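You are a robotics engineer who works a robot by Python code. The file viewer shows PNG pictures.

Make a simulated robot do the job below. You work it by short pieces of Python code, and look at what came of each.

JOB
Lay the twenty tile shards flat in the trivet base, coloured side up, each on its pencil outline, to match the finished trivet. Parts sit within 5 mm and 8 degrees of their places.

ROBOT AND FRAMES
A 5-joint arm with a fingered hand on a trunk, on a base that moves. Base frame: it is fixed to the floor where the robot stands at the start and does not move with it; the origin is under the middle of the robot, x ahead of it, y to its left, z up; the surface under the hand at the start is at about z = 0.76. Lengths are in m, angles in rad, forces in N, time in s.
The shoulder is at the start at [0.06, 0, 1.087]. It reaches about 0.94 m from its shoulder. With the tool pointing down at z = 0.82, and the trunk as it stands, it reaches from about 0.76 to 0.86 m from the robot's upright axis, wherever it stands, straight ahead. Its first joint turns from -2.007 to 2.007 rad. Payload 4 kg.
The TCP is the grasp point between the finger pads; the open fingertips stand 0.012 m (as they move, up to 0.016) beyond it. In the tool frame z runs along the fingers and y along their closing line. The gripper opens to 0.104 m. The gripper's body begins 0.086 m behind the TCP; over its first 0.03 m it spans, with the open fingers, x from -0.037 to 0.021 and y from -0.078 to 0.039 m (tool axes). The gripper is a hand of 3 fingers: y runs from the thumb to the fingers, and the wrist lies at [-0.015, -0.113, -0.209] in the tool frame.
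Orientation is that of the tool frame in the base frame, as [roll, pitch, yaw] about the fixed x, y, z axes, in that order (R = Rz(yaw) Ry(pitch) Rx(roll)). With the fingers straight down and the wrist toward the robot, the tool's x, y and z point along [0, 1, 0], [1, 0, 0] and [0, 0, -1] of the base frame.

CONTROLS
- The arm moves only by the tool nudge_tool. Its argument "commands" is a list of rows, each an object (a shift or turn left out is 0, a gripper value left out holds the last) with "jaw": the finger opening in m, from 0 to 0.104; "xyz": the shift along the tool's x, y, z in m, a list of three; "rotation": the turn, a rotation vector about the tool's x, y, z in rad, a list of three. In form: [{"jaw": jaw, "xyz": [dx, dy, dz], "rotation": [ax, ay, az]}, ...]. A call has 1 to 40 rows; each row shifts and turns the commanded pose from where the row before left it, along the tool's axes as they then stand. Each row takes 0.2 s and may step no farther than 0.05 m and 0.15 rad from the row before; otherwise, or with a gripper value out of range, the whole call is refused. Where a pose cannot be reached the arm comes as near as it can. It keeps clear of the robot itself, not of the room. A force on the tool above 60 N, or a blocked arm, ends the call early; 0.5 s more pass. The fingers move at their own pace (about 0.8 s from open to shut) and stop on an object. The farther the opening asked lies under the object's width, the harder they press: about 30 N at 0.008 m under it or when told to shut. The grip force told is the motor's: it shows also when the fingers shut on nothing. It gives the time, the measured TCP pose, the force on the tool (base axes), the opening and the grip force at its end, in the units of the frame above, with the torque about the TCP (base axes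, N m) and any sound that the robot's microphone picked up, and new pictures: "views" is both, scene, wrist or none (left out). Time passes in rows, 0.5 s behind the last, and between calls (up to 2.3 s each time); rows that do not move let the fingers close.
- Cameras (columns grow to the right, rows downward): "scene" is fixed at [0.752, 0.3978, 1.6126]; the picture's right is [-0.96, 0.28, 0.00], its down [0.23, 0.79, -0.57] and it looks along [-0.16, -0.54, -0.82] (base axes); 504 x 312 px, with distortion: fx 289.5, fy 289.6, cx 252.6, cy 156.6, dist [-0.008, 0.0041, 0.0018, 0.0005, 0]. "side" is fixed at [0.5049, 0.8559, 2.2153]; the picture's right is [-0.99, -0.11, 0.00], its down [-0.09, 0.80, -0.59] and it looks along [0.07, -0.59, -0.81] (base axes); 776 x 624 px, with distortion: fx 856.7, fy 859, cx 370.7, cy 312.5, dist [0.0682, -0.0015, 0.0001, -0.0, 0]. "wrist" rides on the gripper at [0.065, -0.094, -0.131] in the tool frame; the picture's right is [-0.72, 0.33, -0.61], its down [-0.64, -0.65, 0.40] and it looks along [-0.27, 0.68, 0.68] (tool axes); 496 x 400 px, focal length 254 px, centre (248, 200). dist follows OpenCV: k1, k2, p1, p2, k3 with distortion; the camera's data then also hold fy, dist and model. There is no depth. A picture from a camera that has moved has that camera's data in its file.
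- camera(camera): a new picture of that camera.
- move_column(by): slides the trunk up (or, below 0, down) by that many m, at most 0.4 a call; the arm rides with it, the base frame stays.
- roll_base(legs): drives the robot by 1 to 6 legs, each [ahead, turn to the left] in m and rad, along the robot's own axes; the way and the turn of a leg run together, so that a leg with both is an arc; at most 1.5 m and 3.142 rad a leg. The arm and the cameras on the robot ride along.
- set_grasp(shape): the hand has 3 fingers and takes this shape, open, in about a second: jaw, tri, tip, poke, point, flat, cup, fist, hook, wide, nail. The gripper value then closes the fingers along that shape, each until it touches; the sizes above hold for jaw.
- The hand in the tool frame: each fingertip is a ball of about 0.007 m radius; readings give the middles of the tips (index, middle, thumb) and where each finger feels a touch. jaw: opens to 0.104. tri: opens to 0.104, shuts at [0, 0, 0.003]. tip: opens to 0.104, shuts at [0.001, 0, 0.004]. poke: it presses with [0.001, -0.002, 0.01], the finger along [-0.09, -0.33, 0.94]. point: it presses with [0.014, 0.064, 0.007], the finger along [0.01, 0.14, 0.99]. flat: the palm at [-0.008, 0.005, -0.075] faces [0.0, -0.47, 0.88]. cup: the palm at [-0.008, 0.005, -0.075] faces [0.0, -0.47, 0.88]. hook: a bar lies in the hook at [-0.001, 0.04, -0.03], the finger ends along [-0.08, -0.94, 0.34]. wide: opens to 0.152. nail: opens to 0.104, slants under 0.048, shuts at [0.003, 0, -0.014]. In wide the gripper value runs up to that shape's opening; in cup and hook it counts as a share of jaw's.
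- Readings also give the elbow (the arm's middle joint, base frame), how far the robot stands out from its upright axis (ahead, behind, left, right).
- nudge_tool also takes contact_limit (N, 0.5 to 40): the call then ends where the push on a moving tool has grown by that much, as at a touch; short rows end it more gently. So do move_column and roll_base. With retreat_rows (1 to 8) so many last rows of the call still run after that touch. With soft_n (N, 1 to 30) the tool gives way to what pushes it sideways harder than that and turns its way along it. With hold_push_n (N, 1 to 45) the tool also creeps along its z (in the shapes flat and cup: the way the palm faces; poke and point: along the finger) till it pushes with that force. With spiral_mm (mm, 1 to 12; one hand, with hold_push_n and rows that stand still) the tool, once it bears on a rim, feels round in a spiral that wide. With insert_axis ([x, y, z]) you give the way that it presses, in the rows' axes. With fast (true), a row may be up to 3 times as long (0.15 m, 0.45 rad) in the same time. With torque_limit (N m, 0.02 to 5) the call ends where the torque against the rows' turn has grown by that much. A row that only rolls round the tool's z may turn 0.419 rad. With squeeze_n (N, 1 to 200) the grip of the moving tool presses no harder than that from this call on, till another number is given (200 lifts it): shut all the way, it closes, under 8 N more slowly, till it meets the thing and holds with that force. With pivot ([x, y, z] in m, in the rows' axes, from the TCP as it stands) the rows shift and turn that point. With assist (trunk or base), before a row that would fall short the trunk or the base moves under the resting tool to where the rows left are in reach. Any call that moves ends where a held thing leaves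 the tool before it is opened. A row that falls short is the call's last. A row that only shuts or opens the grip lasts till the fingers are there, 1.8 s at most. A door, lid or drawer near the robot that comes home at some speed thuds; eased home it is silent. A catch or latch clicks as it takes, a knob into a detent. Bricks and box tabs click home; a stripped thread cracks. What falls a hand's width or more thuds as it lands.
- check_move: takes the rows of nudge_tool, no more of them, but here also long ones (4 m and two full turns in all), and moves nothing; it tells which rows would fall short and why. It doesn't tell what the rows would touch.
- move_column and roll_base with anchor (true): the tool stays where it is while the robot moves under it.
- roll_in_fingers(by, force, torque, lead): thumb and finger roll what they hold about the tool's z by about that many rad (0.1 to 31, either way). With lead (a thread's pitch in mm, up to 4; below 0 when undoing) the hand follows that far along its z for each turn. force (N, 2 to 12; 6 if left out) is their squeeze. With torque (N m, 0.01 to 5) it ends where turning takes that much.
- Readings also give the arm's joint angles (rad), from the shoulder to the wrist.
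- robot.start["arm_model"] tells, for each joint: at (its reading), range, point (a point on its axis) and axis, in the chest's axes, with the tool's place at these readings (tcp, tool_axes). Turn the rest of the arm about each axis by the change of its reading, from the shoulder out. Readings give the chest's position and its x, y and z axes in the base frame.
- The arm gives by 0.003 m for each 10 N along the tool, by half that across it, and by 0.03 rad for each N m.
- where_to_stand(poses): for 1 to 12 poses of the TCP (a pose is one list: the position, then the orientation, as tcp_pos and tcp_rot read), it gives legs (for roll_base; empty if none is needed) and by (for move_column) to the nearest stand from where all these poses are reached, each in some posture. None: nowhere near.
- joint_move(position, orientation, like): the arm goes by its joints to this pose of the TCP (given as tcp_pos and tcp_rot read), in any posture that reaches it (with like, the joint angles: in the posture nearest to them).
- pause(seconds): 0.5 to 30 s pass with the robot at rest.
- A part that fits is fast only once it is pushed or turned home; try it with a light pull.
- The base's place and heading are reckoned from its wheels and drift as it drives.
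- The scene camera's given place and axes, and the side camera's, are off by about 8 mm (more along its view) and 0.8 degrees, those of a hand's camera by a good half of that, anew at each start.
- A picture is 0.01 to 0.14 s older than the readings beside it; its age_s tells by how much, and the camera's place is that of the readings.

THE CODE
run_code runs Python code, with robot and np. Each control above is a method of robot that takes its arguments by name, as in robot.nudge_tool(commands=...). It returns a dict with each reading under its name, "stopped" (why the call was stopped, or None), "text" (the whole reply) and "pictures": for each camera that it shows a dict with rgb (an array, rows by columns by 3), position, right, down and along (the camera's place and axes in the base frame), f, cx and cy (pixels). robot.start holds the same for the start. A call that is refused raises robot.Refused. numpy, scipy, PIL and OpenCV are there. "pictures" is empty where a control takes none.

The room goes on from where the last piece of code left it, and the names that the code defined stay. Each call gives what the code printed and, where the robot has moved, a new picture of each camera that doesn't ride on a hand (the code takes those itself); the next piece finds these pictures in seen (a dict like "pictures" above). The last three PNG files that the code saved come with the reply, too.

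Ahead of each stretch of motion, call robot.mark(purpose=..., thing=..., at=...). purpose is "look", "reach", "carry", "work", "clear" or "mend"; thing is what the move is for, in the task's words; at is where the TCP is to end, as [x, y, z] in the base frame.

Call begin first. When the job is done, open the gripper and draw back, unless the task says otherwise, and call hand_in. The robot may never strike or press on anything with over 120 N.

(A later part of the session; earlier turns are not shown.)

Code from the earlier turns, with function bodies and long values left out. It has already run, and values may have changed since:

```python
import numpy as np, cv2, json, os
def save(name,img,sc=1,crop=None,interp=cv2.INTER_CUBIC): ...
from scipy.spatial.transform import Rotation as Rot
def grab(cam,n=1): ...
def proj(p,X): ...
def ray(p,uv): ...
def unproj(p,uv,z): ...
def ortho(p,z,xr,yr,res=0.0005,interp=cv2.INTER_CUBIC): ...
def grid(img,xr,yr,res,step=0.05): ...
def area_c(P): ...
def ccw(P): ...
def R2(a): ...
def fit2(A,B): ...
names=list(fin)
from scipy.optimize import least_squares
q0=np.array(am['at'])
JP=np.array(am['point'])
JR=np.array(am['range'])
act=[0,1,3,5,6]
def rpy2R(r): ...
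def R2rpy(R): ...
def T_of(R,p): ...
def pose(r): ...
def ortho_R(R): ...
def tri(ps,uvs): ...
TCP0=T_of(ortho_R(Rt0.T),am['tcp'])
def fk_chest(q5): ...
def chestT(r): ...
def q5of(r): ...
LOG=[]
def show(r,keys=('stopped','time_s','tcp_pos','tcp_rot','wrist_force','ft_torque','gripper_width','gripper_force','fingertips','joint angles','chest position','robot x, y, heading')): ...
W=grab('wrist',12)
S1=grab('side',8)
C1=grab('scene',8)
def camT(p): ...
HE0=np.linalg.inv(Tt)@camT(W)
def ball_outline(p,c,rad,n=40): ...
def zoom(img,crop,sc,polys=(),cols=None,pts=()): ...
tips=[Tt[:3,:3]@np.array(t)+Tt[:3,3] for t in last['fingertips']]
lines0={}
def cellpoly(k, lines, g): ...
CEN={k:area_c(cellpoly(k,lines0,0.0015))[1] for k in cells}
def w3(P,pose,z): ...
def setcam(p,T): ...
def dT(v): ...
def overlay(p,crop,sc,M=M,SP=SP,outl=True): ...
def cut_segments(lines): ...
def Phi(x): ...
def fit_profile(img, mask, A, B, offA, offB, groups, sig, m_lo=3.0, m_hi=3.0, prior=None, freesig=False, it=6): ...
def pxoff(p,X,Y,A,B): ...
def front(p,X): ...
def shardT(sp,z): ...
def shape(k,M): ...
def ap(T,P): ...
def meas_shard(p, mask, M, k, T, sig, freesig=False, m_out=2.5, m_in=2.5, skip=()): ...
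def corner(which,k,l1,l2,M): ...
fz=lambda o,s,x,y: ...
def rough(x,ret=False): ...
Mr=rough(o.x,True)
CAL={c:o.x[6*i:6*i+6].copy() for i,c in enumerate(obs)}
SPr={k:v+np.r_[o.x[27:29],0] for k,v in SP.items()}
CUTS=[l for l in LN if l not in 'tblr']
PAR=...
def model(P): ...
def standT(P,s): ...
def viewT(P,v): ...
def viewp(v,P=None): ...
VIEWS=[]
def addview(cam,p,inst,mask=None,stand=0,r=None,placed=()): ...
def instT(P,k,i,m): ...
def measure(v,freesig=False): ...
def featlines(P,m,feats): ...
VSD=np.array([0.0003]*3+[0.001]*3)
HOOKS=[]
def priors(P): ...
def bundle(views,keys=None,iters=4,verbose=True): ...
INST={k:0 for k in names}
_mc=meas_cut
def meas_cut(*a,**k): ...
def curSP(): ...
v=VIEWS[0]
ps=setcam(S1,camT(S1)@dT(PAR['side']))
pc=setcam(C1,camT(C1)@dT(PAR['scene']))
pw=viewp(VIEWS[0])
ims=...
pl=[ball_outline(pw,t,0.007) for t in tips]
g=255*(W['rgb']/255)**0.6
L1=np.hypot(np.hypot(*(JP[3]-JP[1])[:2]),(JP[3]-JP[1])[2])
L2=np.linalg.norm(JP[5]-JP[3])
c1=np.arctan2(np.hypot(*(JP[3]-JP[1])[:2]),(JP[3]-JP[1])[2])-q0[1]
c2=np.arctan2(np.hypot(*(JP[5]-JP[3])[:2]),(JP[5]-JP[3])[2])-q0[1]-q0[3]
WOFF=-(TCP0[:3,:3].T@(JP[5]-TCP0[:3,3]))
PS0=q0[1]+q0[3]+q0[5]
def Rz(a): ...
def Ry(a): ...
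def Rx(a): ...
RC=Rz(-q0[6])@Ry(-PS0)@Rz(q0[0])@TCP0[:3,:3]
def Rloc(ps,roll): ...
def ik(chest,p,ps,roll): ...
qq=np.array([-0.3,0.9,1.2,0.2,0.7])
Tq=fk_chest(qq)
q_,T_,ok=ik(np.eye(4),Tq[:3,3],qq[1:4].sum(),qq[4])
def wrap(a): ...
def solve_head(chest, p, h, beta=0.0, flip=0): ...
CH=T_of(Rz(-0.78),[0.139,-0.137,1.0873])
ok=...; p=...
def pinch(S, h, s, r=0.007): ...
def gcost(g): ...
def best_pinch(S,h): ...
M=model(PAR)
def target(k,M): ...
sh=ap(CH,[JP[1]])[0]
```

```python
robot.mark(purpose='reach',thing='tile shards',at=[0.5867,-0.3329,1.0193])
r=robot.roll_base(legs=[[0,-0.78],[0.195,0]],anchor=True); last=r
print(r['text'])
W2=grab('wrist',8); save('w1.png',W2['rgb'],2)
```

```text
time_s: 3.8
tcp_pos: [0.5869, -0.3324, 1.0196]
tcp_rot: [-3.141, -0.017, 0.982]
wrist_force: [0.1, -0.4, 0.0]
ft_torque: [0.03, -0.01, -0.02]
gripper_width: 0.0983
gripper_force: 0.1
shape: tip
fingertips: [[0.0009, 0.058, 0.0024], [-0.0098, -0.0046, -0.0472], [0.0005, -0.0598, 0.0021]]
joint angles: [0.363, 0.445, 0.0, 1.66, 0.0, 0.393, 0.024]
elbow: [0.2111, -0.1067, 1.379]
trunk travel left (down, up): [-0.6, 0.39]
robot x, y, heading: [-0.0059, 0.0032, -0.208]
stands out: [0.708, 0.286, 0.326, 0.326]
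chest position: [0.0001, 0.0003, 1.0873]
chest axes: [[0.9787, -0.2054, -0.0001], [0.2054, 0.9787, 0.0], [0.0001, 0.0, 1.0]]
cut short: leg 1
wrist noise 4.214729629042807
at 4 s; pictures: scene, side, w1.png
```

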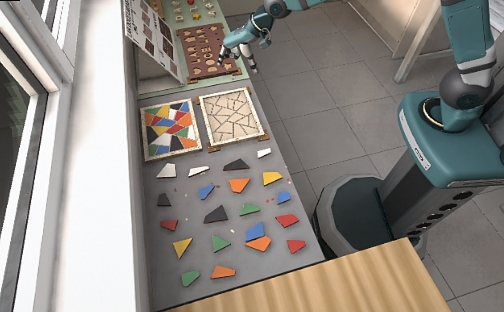

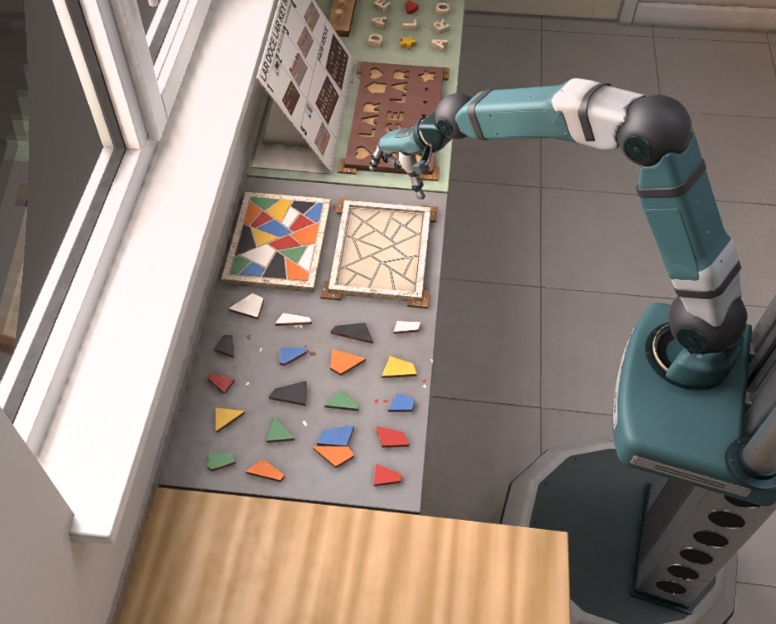

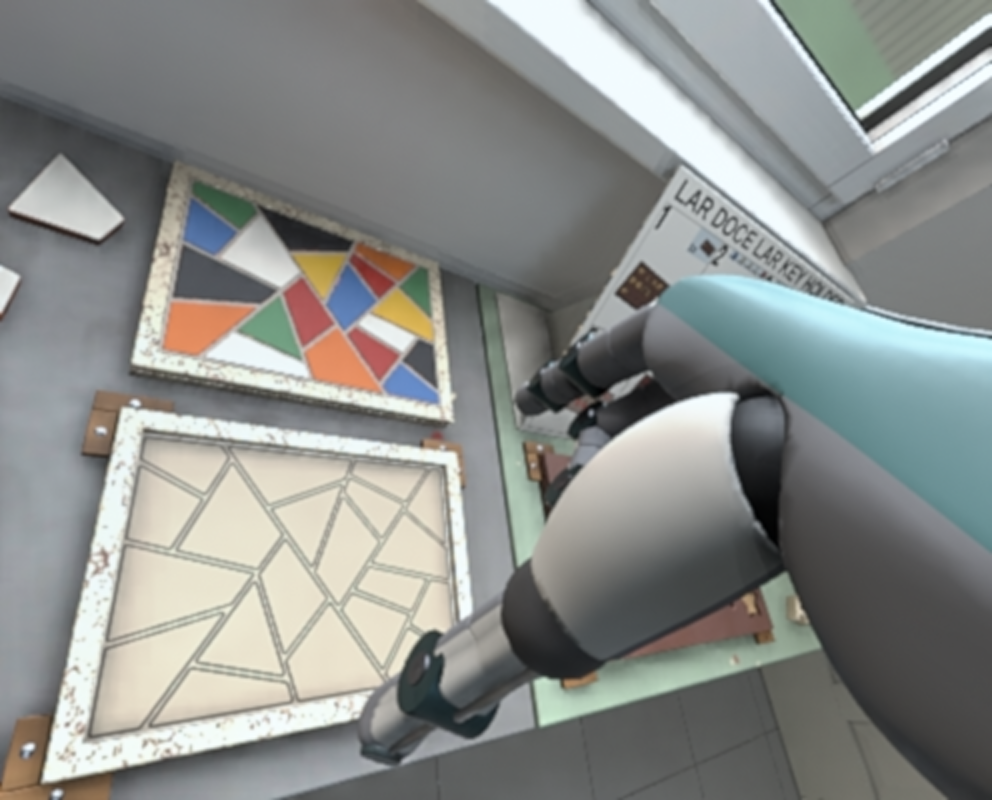

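```python
robot.mark(purpose='reach',thing='tile shards',at=[0.452,-0.734,1.02])
r=robot.roll_base(legs=[[0,-0.573],[0.195,0]]); last=r
print(r['text'])
W3=grab('wrist',8); save('w1.png',W3['rgb'],2)
```

```text
time_s: 7.0
tcp_pos: [0.4503, -0.7378, 1.0213]
tcp_rot: [3.141, -0.014, 0.402]
wrist_force: [0.1, -0.2, 0.5]
ft_torque: [0.01, -0.02, 0.02]
gripper_width: 0.0983
gripper_force: 0.1
shape: tip
fingertips: [[0.0009, 0.058, 0.0024], [-0.0098, -0.0046, -0.0472], [0.0005, -0.0598, 0.0021]]
joint angles: [0.363, 0.447, 0.0, 1.658, 0.0, 0.393, 0.024]
elbow: [0.2549, -0.3492, 1.3756]
trunk travel left (down, up): [-0.6, 0.39]
robot x, y, heading: [0.138, -0.139, -0.783]
stands out: [0.707, 0.286, 0.326, 0.326]
chest position: [0.138, -0.1396, 1.0869]
chest axes: [[0.7085, -0.7057, 0.001], [0.7057, 0.7085, 0.0], [-0.0007, 0.0007, 1.0]]
wrist noise 1.7280795563765434
at 7 s; pictures: scene, side, w1.png
```

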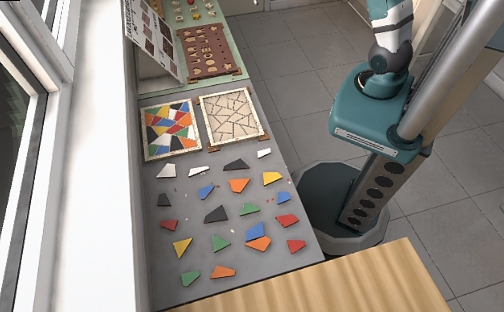

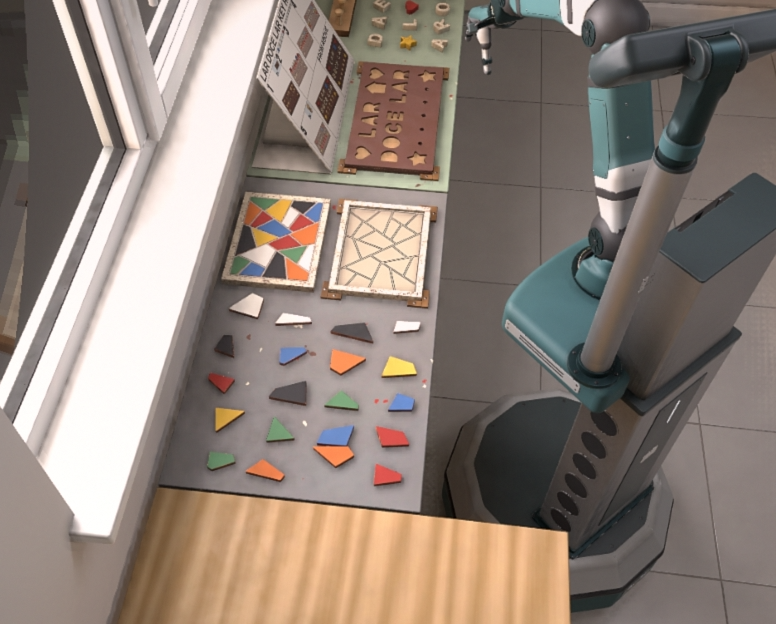

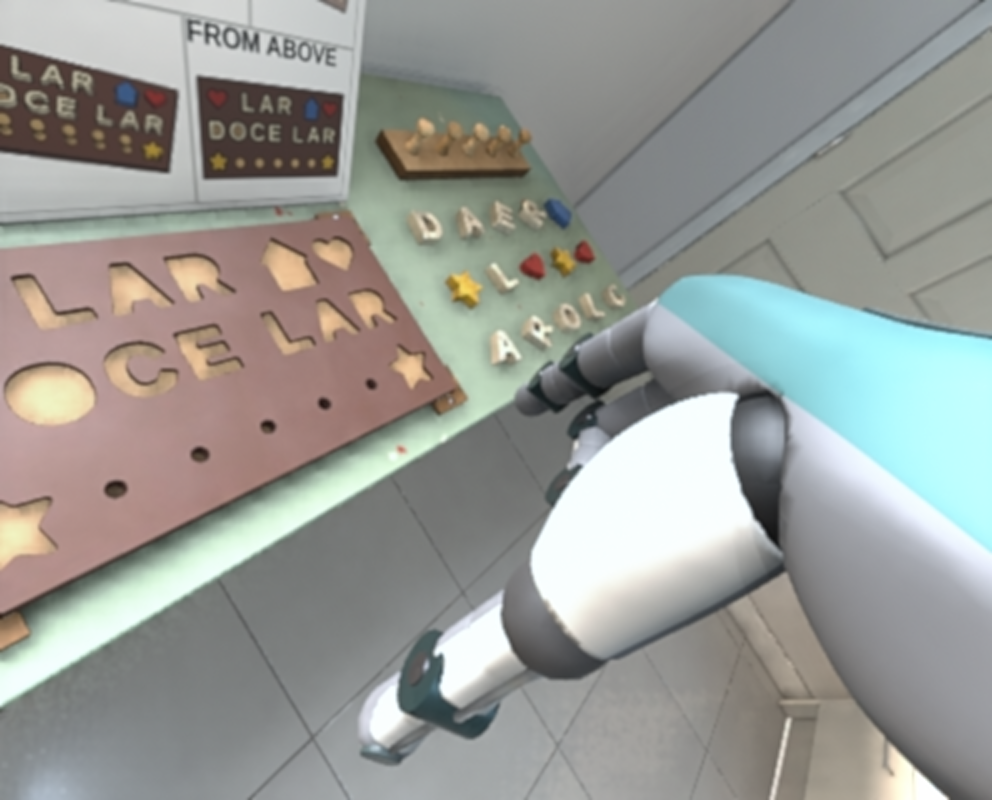

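```python
S2=grab('side',4); C2=grab('scene',4)
ps=setcam(S2,camT(S2)@dT(PAR['side'])); pc=setcam(C2,camT(C2)@dT(PAR['scene']))
CH=chestT(last); CH[:3,:3]=ortho_R(CH[:3,:3])
X=tri([ps,pc],[(597,366),(404,134)]); print('mast',X,ap(np.linalg.inv(CH),[X]))
def state(r):
    # position, pitch sum and roll that match the measured pose best
    ch=chestT(r); ch[:3,:3]=ortho_R(ch[:3,:3]); T=pose(r); q=q5of(r)
    f=lambda x:Rot.from_matrix(ik(ch,T[:3,3],*x)[1][:3,:3].T@T[:3,:3]).as_rotvec()
    o=least_squares(f,[q[1:4].sum(),q[4]]); return ch,np.r_[T[:3,3],o.x],o.fun
def Tof(ch,x): return ik(ch,x[:3],x[3],x[4])[1]
def rows_of(ch,xs,jaws=None):
    rows=[]; Ts=[Tof(ch,x) for x in xs]
    for i in range(1,len(xs)):
        D=np.linalg.inv(Ts[i-1])@Ts[i]; row={'xyz':[float(v) for v in D[:3,3]],'rotation':[float(v) for v in Rot.from_matrix(D[:3,:3]).as_rotvec()]}
        if jaws is not None and jaws[i] is not None: row['jaw']=float(np.clip(jaws[i],0,0.104))
        rows.append(row)
    return rows
def resample(ch,dense,vmax=0.045,wmax=0.135,acc=0.35,vloc=None):
    dense=np.array(dense); Ts=[Tof(ch,x) for x in dense]
    dp=np.linalg.norm(np.diff(dense[:,:3],axis=0),axis=1); dr=np.array([Rot.from_matrix(a[:3,:3].T@b[:3,:3]).magnitude() for a,b in zip(Ts[:-1],Ts[1:])])
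    ds=np.maximum(np.maximum(dp/vmax,dr/wmax),1e-9); s=np.r_[0,np.cumsum(ds)]; sm=(s[1:]+s[:-1])/2
    v=np.minimum(1,np.sqrt(2*acc*np.minimum(sm,s[-1]-sm))+0.08)
    if vloc is not None: v=np.minimum(v,[vloc(x) for x in (dense[1:]+dense[:-1])/2])
    t=np.r_[0,np.cumsum(ds/v)]; n=max(1,int(np.ceil(t[-1]))); tt=np.linspace(0,t[-1],n+1)
    return np.stack([np.interp(tt,t,dense[:,j]) for j in range(dense.shape[1])],1)
def line(x0,x1,n=40): return np.linspace(x0,x1,n)
ch,x0,e=state(last); print(x0,e)
for k,psi in (('R2',45),('R2',0),('R2',-45),('W2',0),('B1',-40),('G1',0)):
    sp=PAR['s:%s:0'%k]; p=np.r_[sp[:2],0.78]; sh=ap(ch,[JP[1]])[0]; az=np.arctan2(*(p[:2]-sh[:2])[::-1])
    x,_=solve_head(ch,p,az+np.radians(psi)); x1=np.r_[p,x]
    mid=np.r_[0.62,-0.25,0.92,(x0[3:]+x)/2]
    xs=np.r_[line(x0,mid,6),line(mid,x1,8)[1:]]
    c=robot.check_move(commands=rows_of(ch,xs)); print(k,psi,ik(ch,p,*x)[0].round(2),c['text'][:500])
```

```text
side noise 1.0701999788790129
scene noise 1.082846714591989
mast [0.20550307 0.03311557 0.98424295] [[-0.07416212  0.1700073  -0.10258314]]
[ 0.4503     -0.7378      1.0213      2.4959363   0.02734034] [-9.44360098e-05 -2.83201076e-03  1.99348235e-03]
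R2 45 [-1.59  0.82  2.24 -0.87 -1.01] every row is in reach
fingertips at the last pose, as now bent (base frame): [[0.554, 0.233, 0.778], [0.525, 0.171, 0.82], [0.552, 0.115, 0.778]]
R2 0 [-1.52  0.73  2.09 -0.33 -0.03] every row is in reach
fingertips at the last pose, as now bent (base frame): [[0.594, 0.215, 0.777], [0.554, 0.166, 0.827], [0.508, 0.133, 0.778]]
R2 -45 [-1.48  0.85  2.25 -0.88  0.96] would fall short: row 7, 8, 9 (row 7: joint 3 at its end (1 is at the shoulder); short by 0.043 m and 0.07 rad; another posture of the arm reaches the last pose; with assist the robot looks for a place from which the rows are in reach)
fingertips at the last pose, as now bent (base frame): [[0.61, 0.175, 0.778], [0.547, 0.137, 0.809], [0.492, 0.177, 0.778]]
W2 0 [-0.8   0.6   2.57 -0.68 -0.05] would fall short: row 12 (row 12: joint 3 at its end (1 is at the shoulder); short by 0.018 m and 0.035 rad; the last pose is in reach with the trunk moved by 0.05 m; with assist the robot looks for a place from which the rows are in reach)
fingertips at the last pose, as now bent (base frame): [[0.6, -0.159, 0.777], [0.538, -0.17, 0.826], [0.482, -0.166, 0.777]]
B1 -40 [-1.22  0.77  2.54 -0.98  0.8 ] would fall short: row 7, 8, 9, 10, 11, 12 (row 7: joint 3 at its end (1 is at the shoulder); short by 0.006 m and 0.0 rad; the last pose is in reach with the trunk moved by 0.15 m; with assist the robot looks for a place from which the rows are in reach)
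fingertips at the last pose, as now bent (base frame): [[0.591, 0.011, 0.777], [0.525, -0.011, 0.814], [0.475, 0.032, 0.778]]
G1 0 [-1.25  1.28  0.85  0.36 -0.02] every row is in reach
fingertips at the last pose, as now bent (base frame): [[0.911, 0.203, 0.776], [0.86, 0.167, 0.826], [0.807, 0.148, 0.777]]
at 7 s; pictures: scene, side
```

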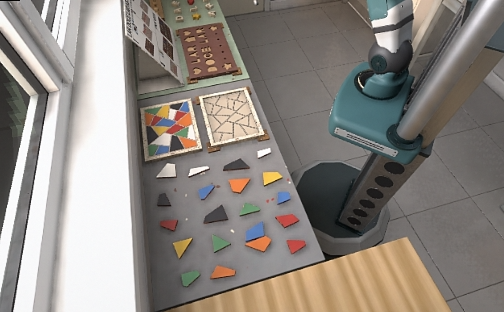

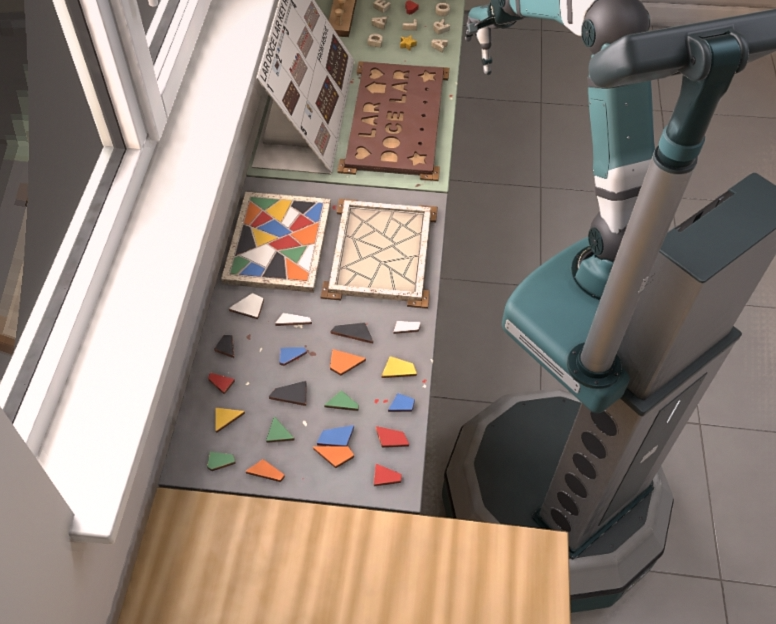

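```python
VIEWS[0]['stand']=1; PAR['st:1']=np.zeros(3)
HOOKS[:]=[lambda P:P['st:1']/np.array([0.006,0.006,0.012])]
def grab(cam,n=1):
    ps=[robot.camera(camera=cam)['pictures'][cam] for i in range(n)]
    p=dict(ps[-1]); p['rgb']=np.mean([q['rgb'].astype(np.float32) for q in ps],0); return p
def spline(pts,n=160):
    from scipy.interpolate import CubicSpline
    pts=np.array(pts); s=np.r_[0,np.cumsum(np.sqrt(np.linalg.norm(np.diff(pts[:,:3],axis=0),axis=1)+0.1*np.linalg.norm(np.diff(pts[:,3:5],axis=0),axis=1)+1e-6))]
    return CubicSpline(s,pts,bc_type='natural')(np.linspace(0,s[-1],n))
def run(xs,jaws=None,quiet=False,**kw):
    global last
    ch=state(last)[0]
    bad=[i for i,x in enumerate(xs) if not ik(ch,x[:3],x[3],x[4])[2]]
    assert not bad,('out of reach',bad)
    rows=rows_of(ch,xs,jaws); assert len(rows)<=40,len(rows)
    r=robot.nudge_tool(commands=rows,**kw); last=r; LOG.append((xs,r))
    if not quiet:
        _,x,e=state(r); print('n%d'%len(rows),'err mm/mrad',((x-xs[-1][:5])*1e3).round(1),'off',(e*1e3).round(1)); show(r)
    return r
spB=PAR['s:B1:0']
robot.mark(purpose='reach',thing='small blue shard',at=[float(spB[0]),float(spB[1]),0.775])
r=robot.move_column(by=0.12); last=r
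ch,x0,e=state(last); print(x0,e)
xa=np.r_[0.60,-0.36,0.93,PS0,0.15]
xs=resample(ch,spline([x0,np.r_[0.56,-0.55,1.02,PS0,0.08],xa]))
run(xs,[None]+[0.06]*(len(xs)-1))
Wa=grab('wrist',6); ra=last; save('w1.png',Wa['rgb'],2)
print(last['text'])
```

```text
[ 0.4505     -0.7397      1.1377      2.49713684  0.02589554] [-4.58862450e-05 -1.45296181e-03  1.02310652e-03]
n12 err mm/mrad [-1.5  2.4 -0.4  0.9  4.6] off [ 0.1  0.4 -0.2]
stopped None; time_s 12.1; tcp_pos [0.5985, -0.3576, 0.9296]; tcp_rot [-3.135, -0.093, 1.002]; wrist_force [-0.4, -0.7, -0.2]; ft_torque [0.02, -0.01, 0.02]; gripper_width 0.0606; gripper_force 0.1; fingertips [[-0.0004, 0.0373, 0.004], [-0.0098, -0.0046, -0.0472], [0.0008, -0.0376, 0.0031]]; joint angles [-0.339, 0.565, 0.0, 2.328, 0.0, -0.396, 0.154]; chest position [0.1382, -0.1385, 1.2067]; robot x, y, heading [0.1378, -0.1389, -0.783]
time_s: 12.1
tcp_pos: [0.5985, -0.3576, 0.9296]
tcp_rot: [-3.135, -0.093, 1.002]
wrist_force: [-0.4, -0.7, -0.2]
ft_torque: [0.02, -0.01, 0.02]
gripper_width: 0.0606
gripper_force: 0.1
shape: tip
fingertips: [[-0.0004, 0.0373, 0.004], [-0.0098, -0.0046, -0.0472], [0.0008, -0.0376, 0.0031]]
joint angles: [-0.339, 0.565, 0.0, 2.328, 0.0, -0.396, 0.154]
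elbow: [0.3741, -0.2721, 1.4747]
joints allow a turn about the tool's z of: [0.0, 0.0]
trunk travel left (down, up): [-0.72, 0.27]
robot x, y, heading: [0.1378, -0.1389, -0.783]
stands out: [0.534, 0.286, 0.326, 0.326]
chest position: [0.1382, -0.1385, 1.2067]
chest axes: [[0.7085, -0.7058, 0.0001], [0.7058, 0.7085, -0.0001], [0.0, 0.0001, 1.0]]
at 12 s; pictures: scene, side, w1.png
```

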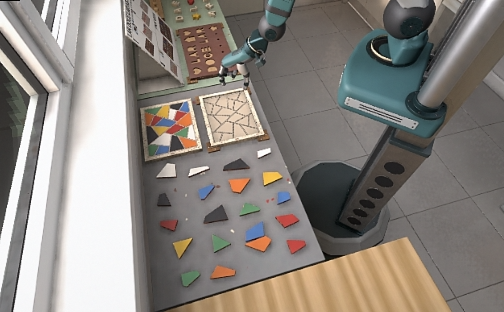

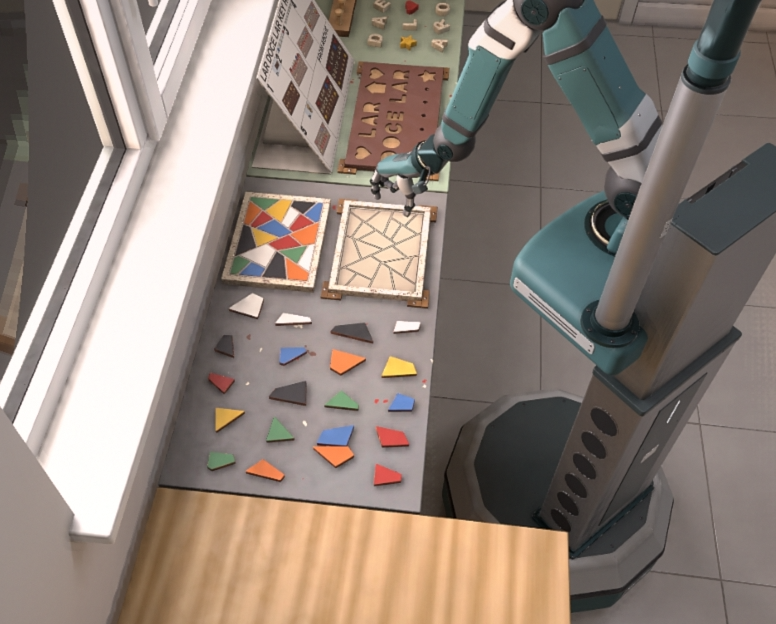

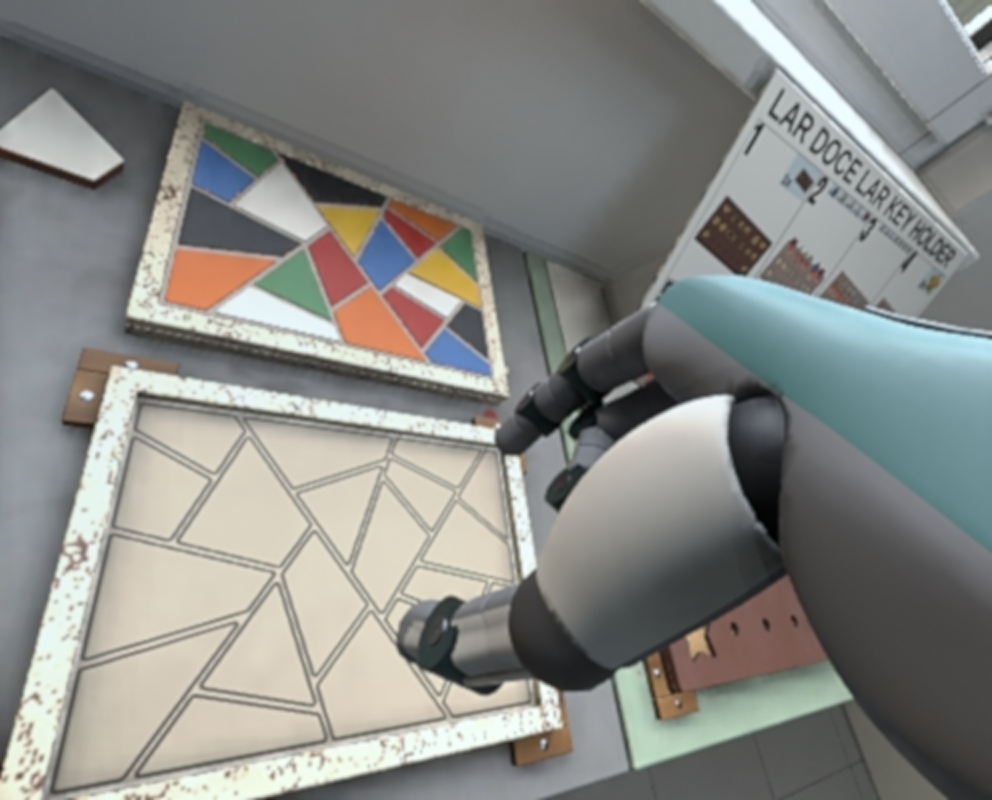

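```python
from scipy.ndimage import map_coordinates, gaussian_filter
def handmask(r,p,margin=3):
    mk=np.zeros((400,496),np.uint8)
    cv2.fillPoly(mk,[np.array([(252,300),(262,280),(270,255),(270,232),(282,212),(280,170),(320,148),(340,133),(400,137),(496,163),(496,400),(478,400),(420,360),(388,292),(330,330),(300,350),(265,345)])],1)
    pc=setcam(p,HE0@dT(PAR['wrist'])); ft=np.array(r['fingertips'])
    def cap(a,b,ra,rb):
        for t in np.linspace(0,1,14):
            c=a*(1-t)+b*t; cv2.circle(mk,(int(round(c[0])),int(round(c[1]))),int(round(ra*(1-t)+rb*t+margin)),1,-1)
    ti=proj(pc,ft[0]); tt=proj(pc,ft[2]); tt2=proj(pc,ft[2]+[0,-0.001,0.004])
    cap(np.array([325.,170]),ti,19,10)
    kn=tt+(np.array([278.,315])-tt)*0.25+[0,7]
    cap(np.array([278.,315]),kn,26,25); cap(kn,tt2,23,15)
    return mk>0
def edge_samples(m,inst,placed=(),step=0.004):
    Xs=[];Ds=[];Ks=[]
    def add(a,b,kind):
        n=max(2,int(np.linalg.norm(b-a)/step)); t=(np.arange(n)+0.5)/n; Xs.append(a+t[:,None]*(b-a)); Ds.append(np.repeat((b-a)[None]/np.linalg.norm(b-a),n,0)); Ks.extend([kind]*n)
    for k in names:
        A=cellpoly(k,m['lines'],m['g'])
        for X,kind in ((w3(A,m['fin'],m['zfin']),0),(w3(A,m['base'],m['zf']),1)):
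            if kind==1 and k in placed: continue
            for i in range(len(X)): add(X[i-1],X[i],kind)
    for k,i in inst.items():
        X=ap(instT(PAR,k,i,m),shape(k,m))
        for j in range(len(X)): add(X[j-1],X[j],0)
    return np.vstack(Xs),np.vstack(Ds),np.array(Ks)
def coarse_view(v,rng=0.012,st=0.0015):
    m=model(PAR); p=viewp(v); X,D,K=edge_samples(m,v['inst'],v['placed'])
    ok=((X-p['position'])@p['along'])>0.06; X,D,K=X[ok],D[ok],K[ok]; uv=proj(p,X)
    ok=(uv[:,0]>8)&(uv[:,0]<488)&(uv[:,1]>8)&(uv[:,1]<392); X,D,K,uv=X[ok],D[ok],K[ok],uv[ok]
    ok=~v['mask'][uv[:,1].astype(int),uv[:,0].astype(int)]; X,D,K,uv=X[ok],D[ok],K[ok],uv[ok]
    I=p['rgb']; G=np.sqrt(sum(gaussian_filter(I[...,c],1.0,order=o)**2 for c in range(3) for o in ((0,1),(1,0)))); G=gaussian_filter(np.minimum(G,25),0.8)
    g=I.mean(2); Dk=np.clip(gaussian_filter(g,4)-gaussian_filter(g,1.3),0,12)*2
    best=[]
    for dx in np.arange(-rng,rng+1e-6,st):
        for dy in np.arange(-rng,rng+1e-6,st):
            q=proj(p,X+[dx,dy,0]); sc=np.where(K==0,map_coordinates(G,q.T[::-1],order=1),map_coordinates(Dk,q.T[::-1],order=1)).mean(); best.append((sc,dx,dy))
    sc,dx,dy=max(best); Rv=viewT(PAR,v)[:3,:3]; PAR['v:%d'%v['id']][:3]-=Rv.T@[dx,dy,0]
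    return sc,np.median([b[0] for b in best]),dx,dy
def local_view(v,reps=3):
    # free pose of one wrist view against the map
    global VSD
    old=VSD; VSD=np.array([0.005]*3+[0.01]*3)
    try:
        for i in range(reps): measure(v); bundle([v],keys=['v:%d'%v['id']],iters=1,verbose=False)
    finally: VSD=old
    measure(v)
def ovl(v,sc=2,crop=(0,0,496,400),extra=()):
    m=model(PAR); p=viewp(v); pl=[]
    for k,i in v['inst'].items():
        X=ap(instT(PAR,k,i,m),shape(k,m))
        if front(p,X): pl.append(proj(p,X))
    cols=[(255,0,255)]*len(pl)
    for q in extra: pl.append(q); cols.append((0,255,255))
    img=p['rgb'].copy()
    if v['mask'] is not None:
        e=v['mask']^(cv2.erode(v['mask'].astype(np.uint8),np.ones((3,3)))>0); img[e]=img[e]*0.5+np.array([127,127,0])
    keep=[i for i,q in enumerate(pl) if np.abs(q).max()<3000]
    return zoom(img,crop,sc,[pl[i] for i in keep],[cols[i] for i in keep],[q for e in v['ms'] for q in e['pts']])
v=addview('wrist',Wa,INST,handmask(ra,Wa),0,ra); print(coarse_view(v)); local_view(v); print(PAR['v:%d'%v['id']])
bundle(VIEWS,iters=3); M=model(PAR)
save('ov1.png',ovl(v))
spB=PAR['s:B1:0']; ch,x0,e=state(last); sh=ap(ch,[JP[1]])[0]
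def az_of(p): return np.arctan2(p[1]-sh[1],p[0]-sh[0])
pB=np.r_[spB[:2],0.81]; oB,_=solve_head(ch,pB,az_of(pB)+np.radians(-38))
xb=np.r_[0.555,-0.12,0.865,2.43,0.5]
run(resample(ch,line(x0,xb)))
Wb=grab('wrist',6); rb=last
v=addview('wrist',Wb,INST,handmask(rb,Wb),0,rb); print(coarse_view(v)); local_view(v); print(PAR['v:%d'%v['id']])
bundle(VIEWS,iters=3); M=model(PAR)
save('ov2.png',ovl(v))
```

```text
(np.float32(21.441824), np.float32(9.517426), np.float64(0.0014999999999999961), np.float64(-0.0030000000000000027))
[-0.00226446  0.00189714 -0.0026668   0.00160662  0.00082588  0.00028513]
0 wrist: base n32 mad 0.04  fin n33 mad 0.18  shard n4 mad 0.07  [ 0.  -0.  -0.  -0.4 -0.2 -0.3]
1 side: base n33 mad 0.05  fin n33 mad 0.13  shard n71 mad 0.06  
2 scene: fin n2 mad 0.10  shard n62 mad 0.08  
3 wrist: base n28 mad 0.04  fin n33 mad 0.16  shard n4 mad 0.11  [-0.   0.   0.   0.5  0.2  0.1]
wrist [-2.47 -0.57  0.93  2.45  0.19 -4.49] +- [2.4  2.67 3.77 2.25 2.16 2.65]
side [-1.2  -0.06 -7.62 -2.67  2.71  2.83] +- [3.58 2.9  6.87 1.17 2.21 3.02]
scene [ 3.39 -7.08 11.1  -6.17  4.24  2.99] +- [2.66 2.82 4.11 2.01 2.65 3.2 ]
hw [ 85.19 115.38] +- [0.43 0.58]
g [1.4] +- [0.03]
z [764.67   6.71 773.22 780.89] +- [4.82 1.29 4.65 4.64]
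base [ 614.6  -363.87   -6.92] +- [2.36 2.74 3.83]
fin [ 845.53 -365.43   -8.55] +- [2.47 2.78 3.82]
n8 err mm/mrad [ -0.5  -3.4   2.7   2.4 -10.2] off [ 2.5  3.9 -2.6]
stopped None; time_s 14.1; tcp_pos [0.5545, -0.1234, 0.8677]; tcp_rot [3.141, -0.315, 1.262]; wrist_force [0.3, 0.2, 1.0]; ft_torque [0.0, -0.01, 0.0]; gripper_width 0.0606; gripper_force 0.0; fingertips [[-0.0004, 0.0373, 0.004], [-0.0098, -0.0046, -0.0472], [0.0008, -0.0376, 0.0031]]; joint angles [-0.859, 0.799, 0.0, 2.525, 0.0, -0.894, 0.494]; chest position [0.1384, -0.1383, 1.2067]; robot x, y, heading [0.1378, -0.1389, -0.783]
(np.float32(20.434166), np.float32(9.6325), np.float64(-0.0030000000000000027), np.float64(-0.0030000000000000027))
[-0.00324754 -0.0012019   0.00108176  0.00505555  0.00080924  0.00037595]
0 wrist: base n32 mad 0.04  fin n33 mad 0.18  shard n4 mad 0.08  [-0.   0.   0.1 -0.7 -0.  -0.6]
1 side: base n33 mad 0.07  fin n33 mad 0.16  shard n71 mad 0.08  
2 scene: fin n2 mad 0.08  shard n62 mad 0.09  
3 wrist: base n28 mad 0.05  fin n33 mad 0.16  shard n4 mad 0.12  [ 0.2 -0.  -0.1 -0.1  0.6 -0. ]
4 wrist: base n4 mad 0.06  fin n2 mad 0.19  shard n62 mad 0.15  [-0.1  0.   0.   1.  -0.6  0.4]
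wrist [-1.96 -1.44  7.66  6.45 -2.21 -8.74] +- [1.69 2.3  2.07 1.35 1.43 1.71]
side [-0.49  1.42  3.52 -0.9   0.73 -1.94] +- [2.73 2.48 3.05 0.78 1.5  1.88]
scene [ 1.55 -4.34 18.55 -2.44  1.91 -1.46] +- [2.4  2.45 2.24 1.73 2.06 2.02]
hw [ 84.93 114.82] +- [0.22 0.29]
g [1.42] +- [0.02]
z [761.82   6.7  770.42 778.09] +- [3.59 1.28 3.36 3.32]
base [ 618.63 -367.13   -1.19] +- [1.65 1.47 2.45]
fin [ 848.78 -367.31   -2.44] +- [1.72 1.8  2.42]
at 14 s; pictures: scene, side, ov1.png, ov2.png
```

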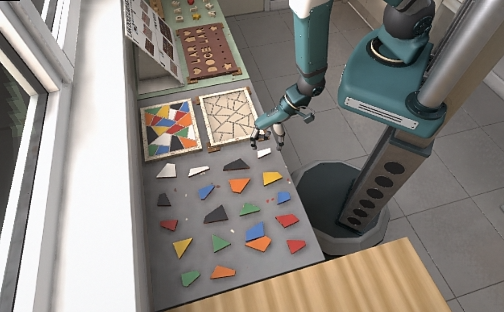

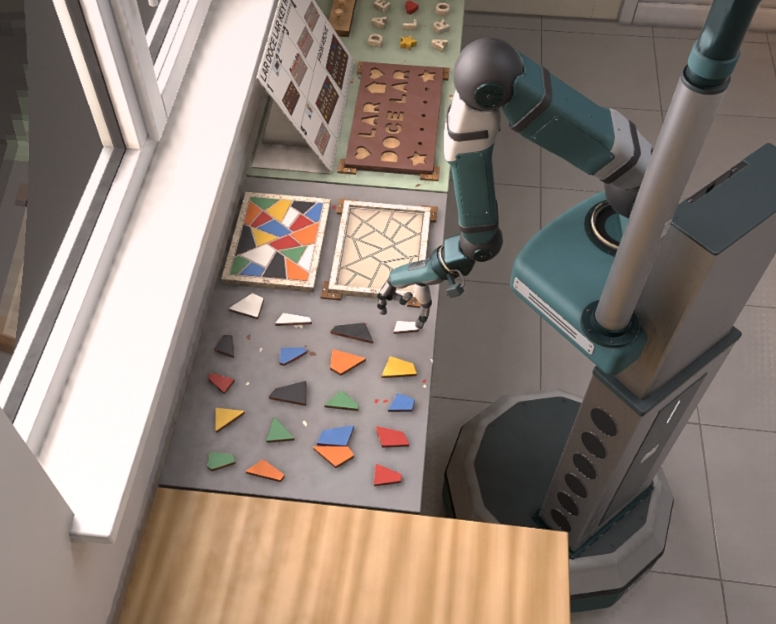

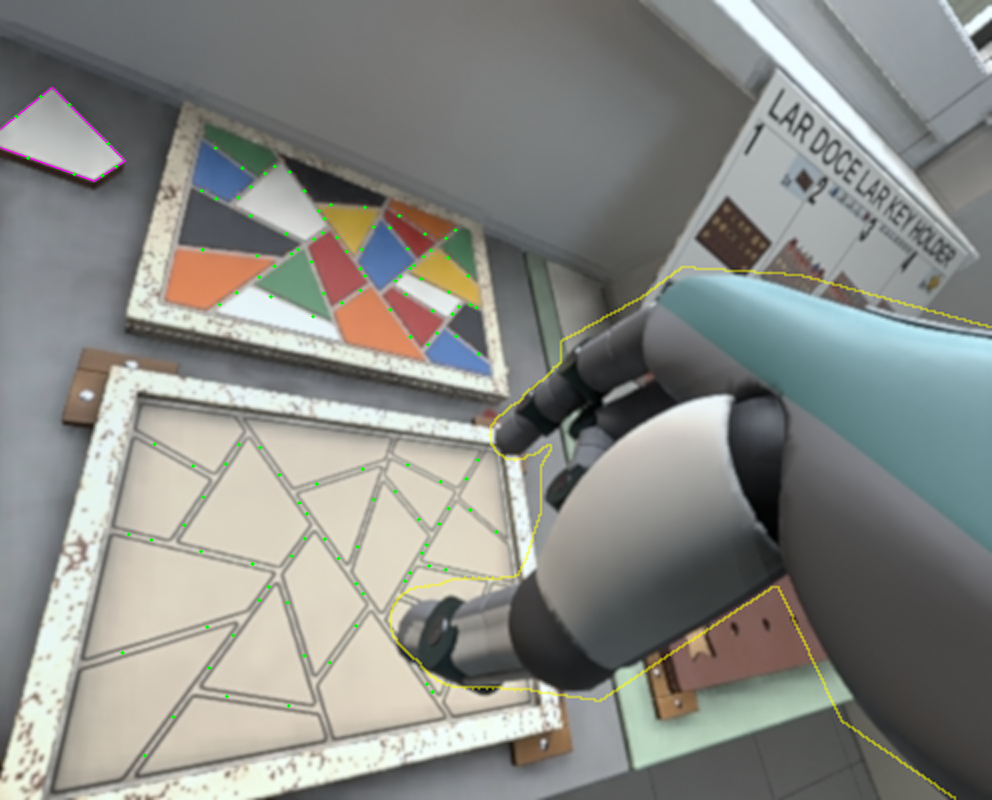

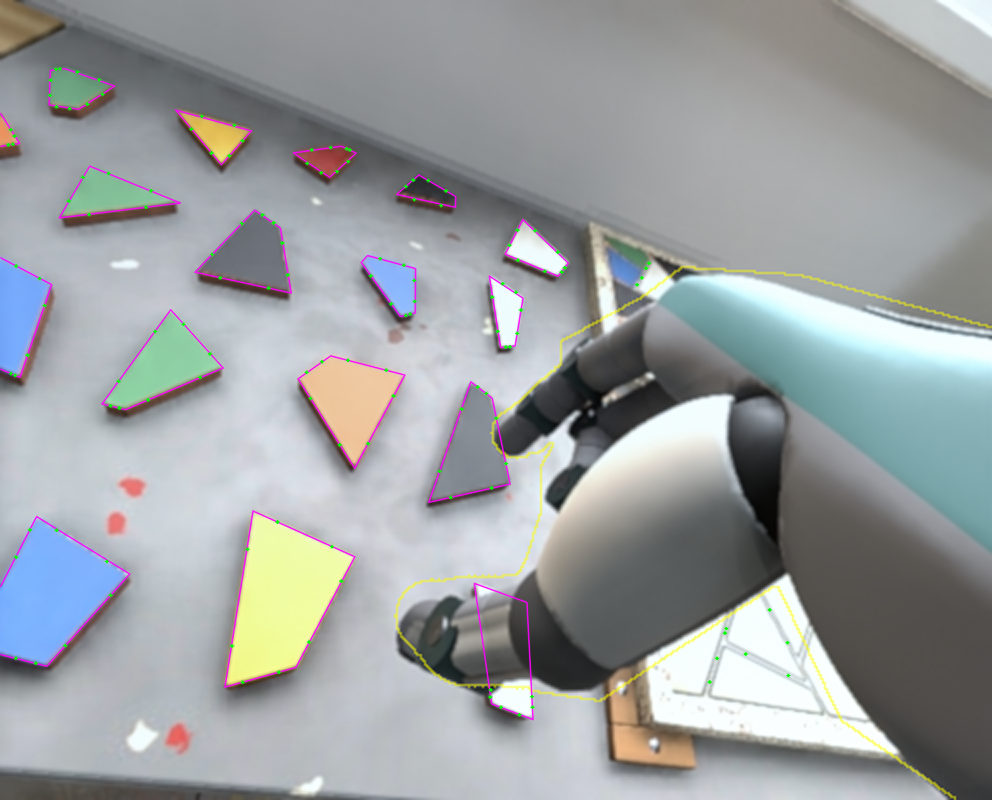

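```python
def tcp_from(p): return camT(p)@np.linalg.inv(HE0)
def dd(Ta,Tb): return ((Tb[:3,3]-Ta[:3,3])*1e3).round(1),(Rot.from_matrix(Tb[:3,:3]@Ta[:3,:3].T).as_rotvec()*1e3).round(1)
for p_,r_ in ((W2,None),(Wa,ra),(Wb,rb)):
    if r_ is not None: print(dd(pose(r_),tcp_from(p_)))
c=robot.camera(camera='wrist'); print(c['text'],c['taken']); print(dd(pose(rb),tcp_from(c['pictures']['wrist'])))
print(robot.check_move(commands=[{'xyz':[0,0,0]}])['text'], ap(pose(rb),rb['fingertips']))
def thick(v,ks=None):
    p=viewp(v); m=model(PAR); out=[]
    for k,i in v['inst'].items():
        if k[0]=='K' or (ks and k not in ks): continue
        T=instT(PAR,k,i,m); rs=[]
        for th in np.arange(0.005,0.0101,0.0005):
            m2=dict(m); m2['th']=th
            S=shape(k,m); X=ap(T,S)
            if not front(p,X): continue
            uv=proj(p,X); row=[]
            for a in range(len(S)):
                b=(a+1)%len(S); E=np.array([X[a]*0.8+X[b]*0.2,X[a]*0.3+X[b]*0.7]); A,B=proj(p,E); n=np.array([-(B-A)[1],(B-A)[0]])
                if (uv.mean(0)-A)@n>0: E=E[::-1]; A,B=B,A
                w7=np.array(pxoff(p,*(E-[0,0,0.007]),A,B)); w=w7*th/0.007
                if w7.min()<3 or np.linalg.norm(A-B)<10: continue
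                e=fit_profile(p['rgb'],v['mask'],A,B,[0,w[0]],[0,w[1]],[0,1,2],0.85,3,3+w7.mean()-w.mean())
                if e is not None: row.append(e['rms'])
            if row: rs.append((np.sum(row),th))
        if rs: out.append((k,round(min(rs)[1]*1e3,1)))
    return out
for v in VIEWS:
    if v['cam']=='wrist': print(thick(v))
save('z.png',zoom(Wb['rgb'],(0,60,180,230),7))
```

```text
(array([-0.3,  0.5,  0.8]), array([-0.7,  2.6,  3.4]))
(array([ 0.9,  1.2, -1.2]), array([-4.2, -1.2, -1.9]))
taken 
(array([ 0.9,  1.2, -1.2]), array([-4.2, -1.2, -1.9]))
every row is in reach
fingertips at the last pose, as now bent (base frame): [[0.591, -0.131, 0.863], [0.545, -0.142, 0.909], [0.52, -0.109, 0.864]] [[ 0.59029693 -0.13392485  0.86379391]
 [ 0.54281518 -0.14480142  0.90953879]
 [ 0.51920539 -0.11032723  0.8649792 ]]
[('W1', np.float64(6.5))]
[('W1', np.float64(7.5))]
[('G1', np.float64(8.0)), ('B1', np.float64(8.0)), ('W1', np.float64(7.0)), ('B2', np.float64(8.0)), ('R1', np.float64(6.5)), ('G2', np.float64(8.0)), ('G3', np.float64(8.0))]
at 14 s; pictures: scene, side, z.png
```

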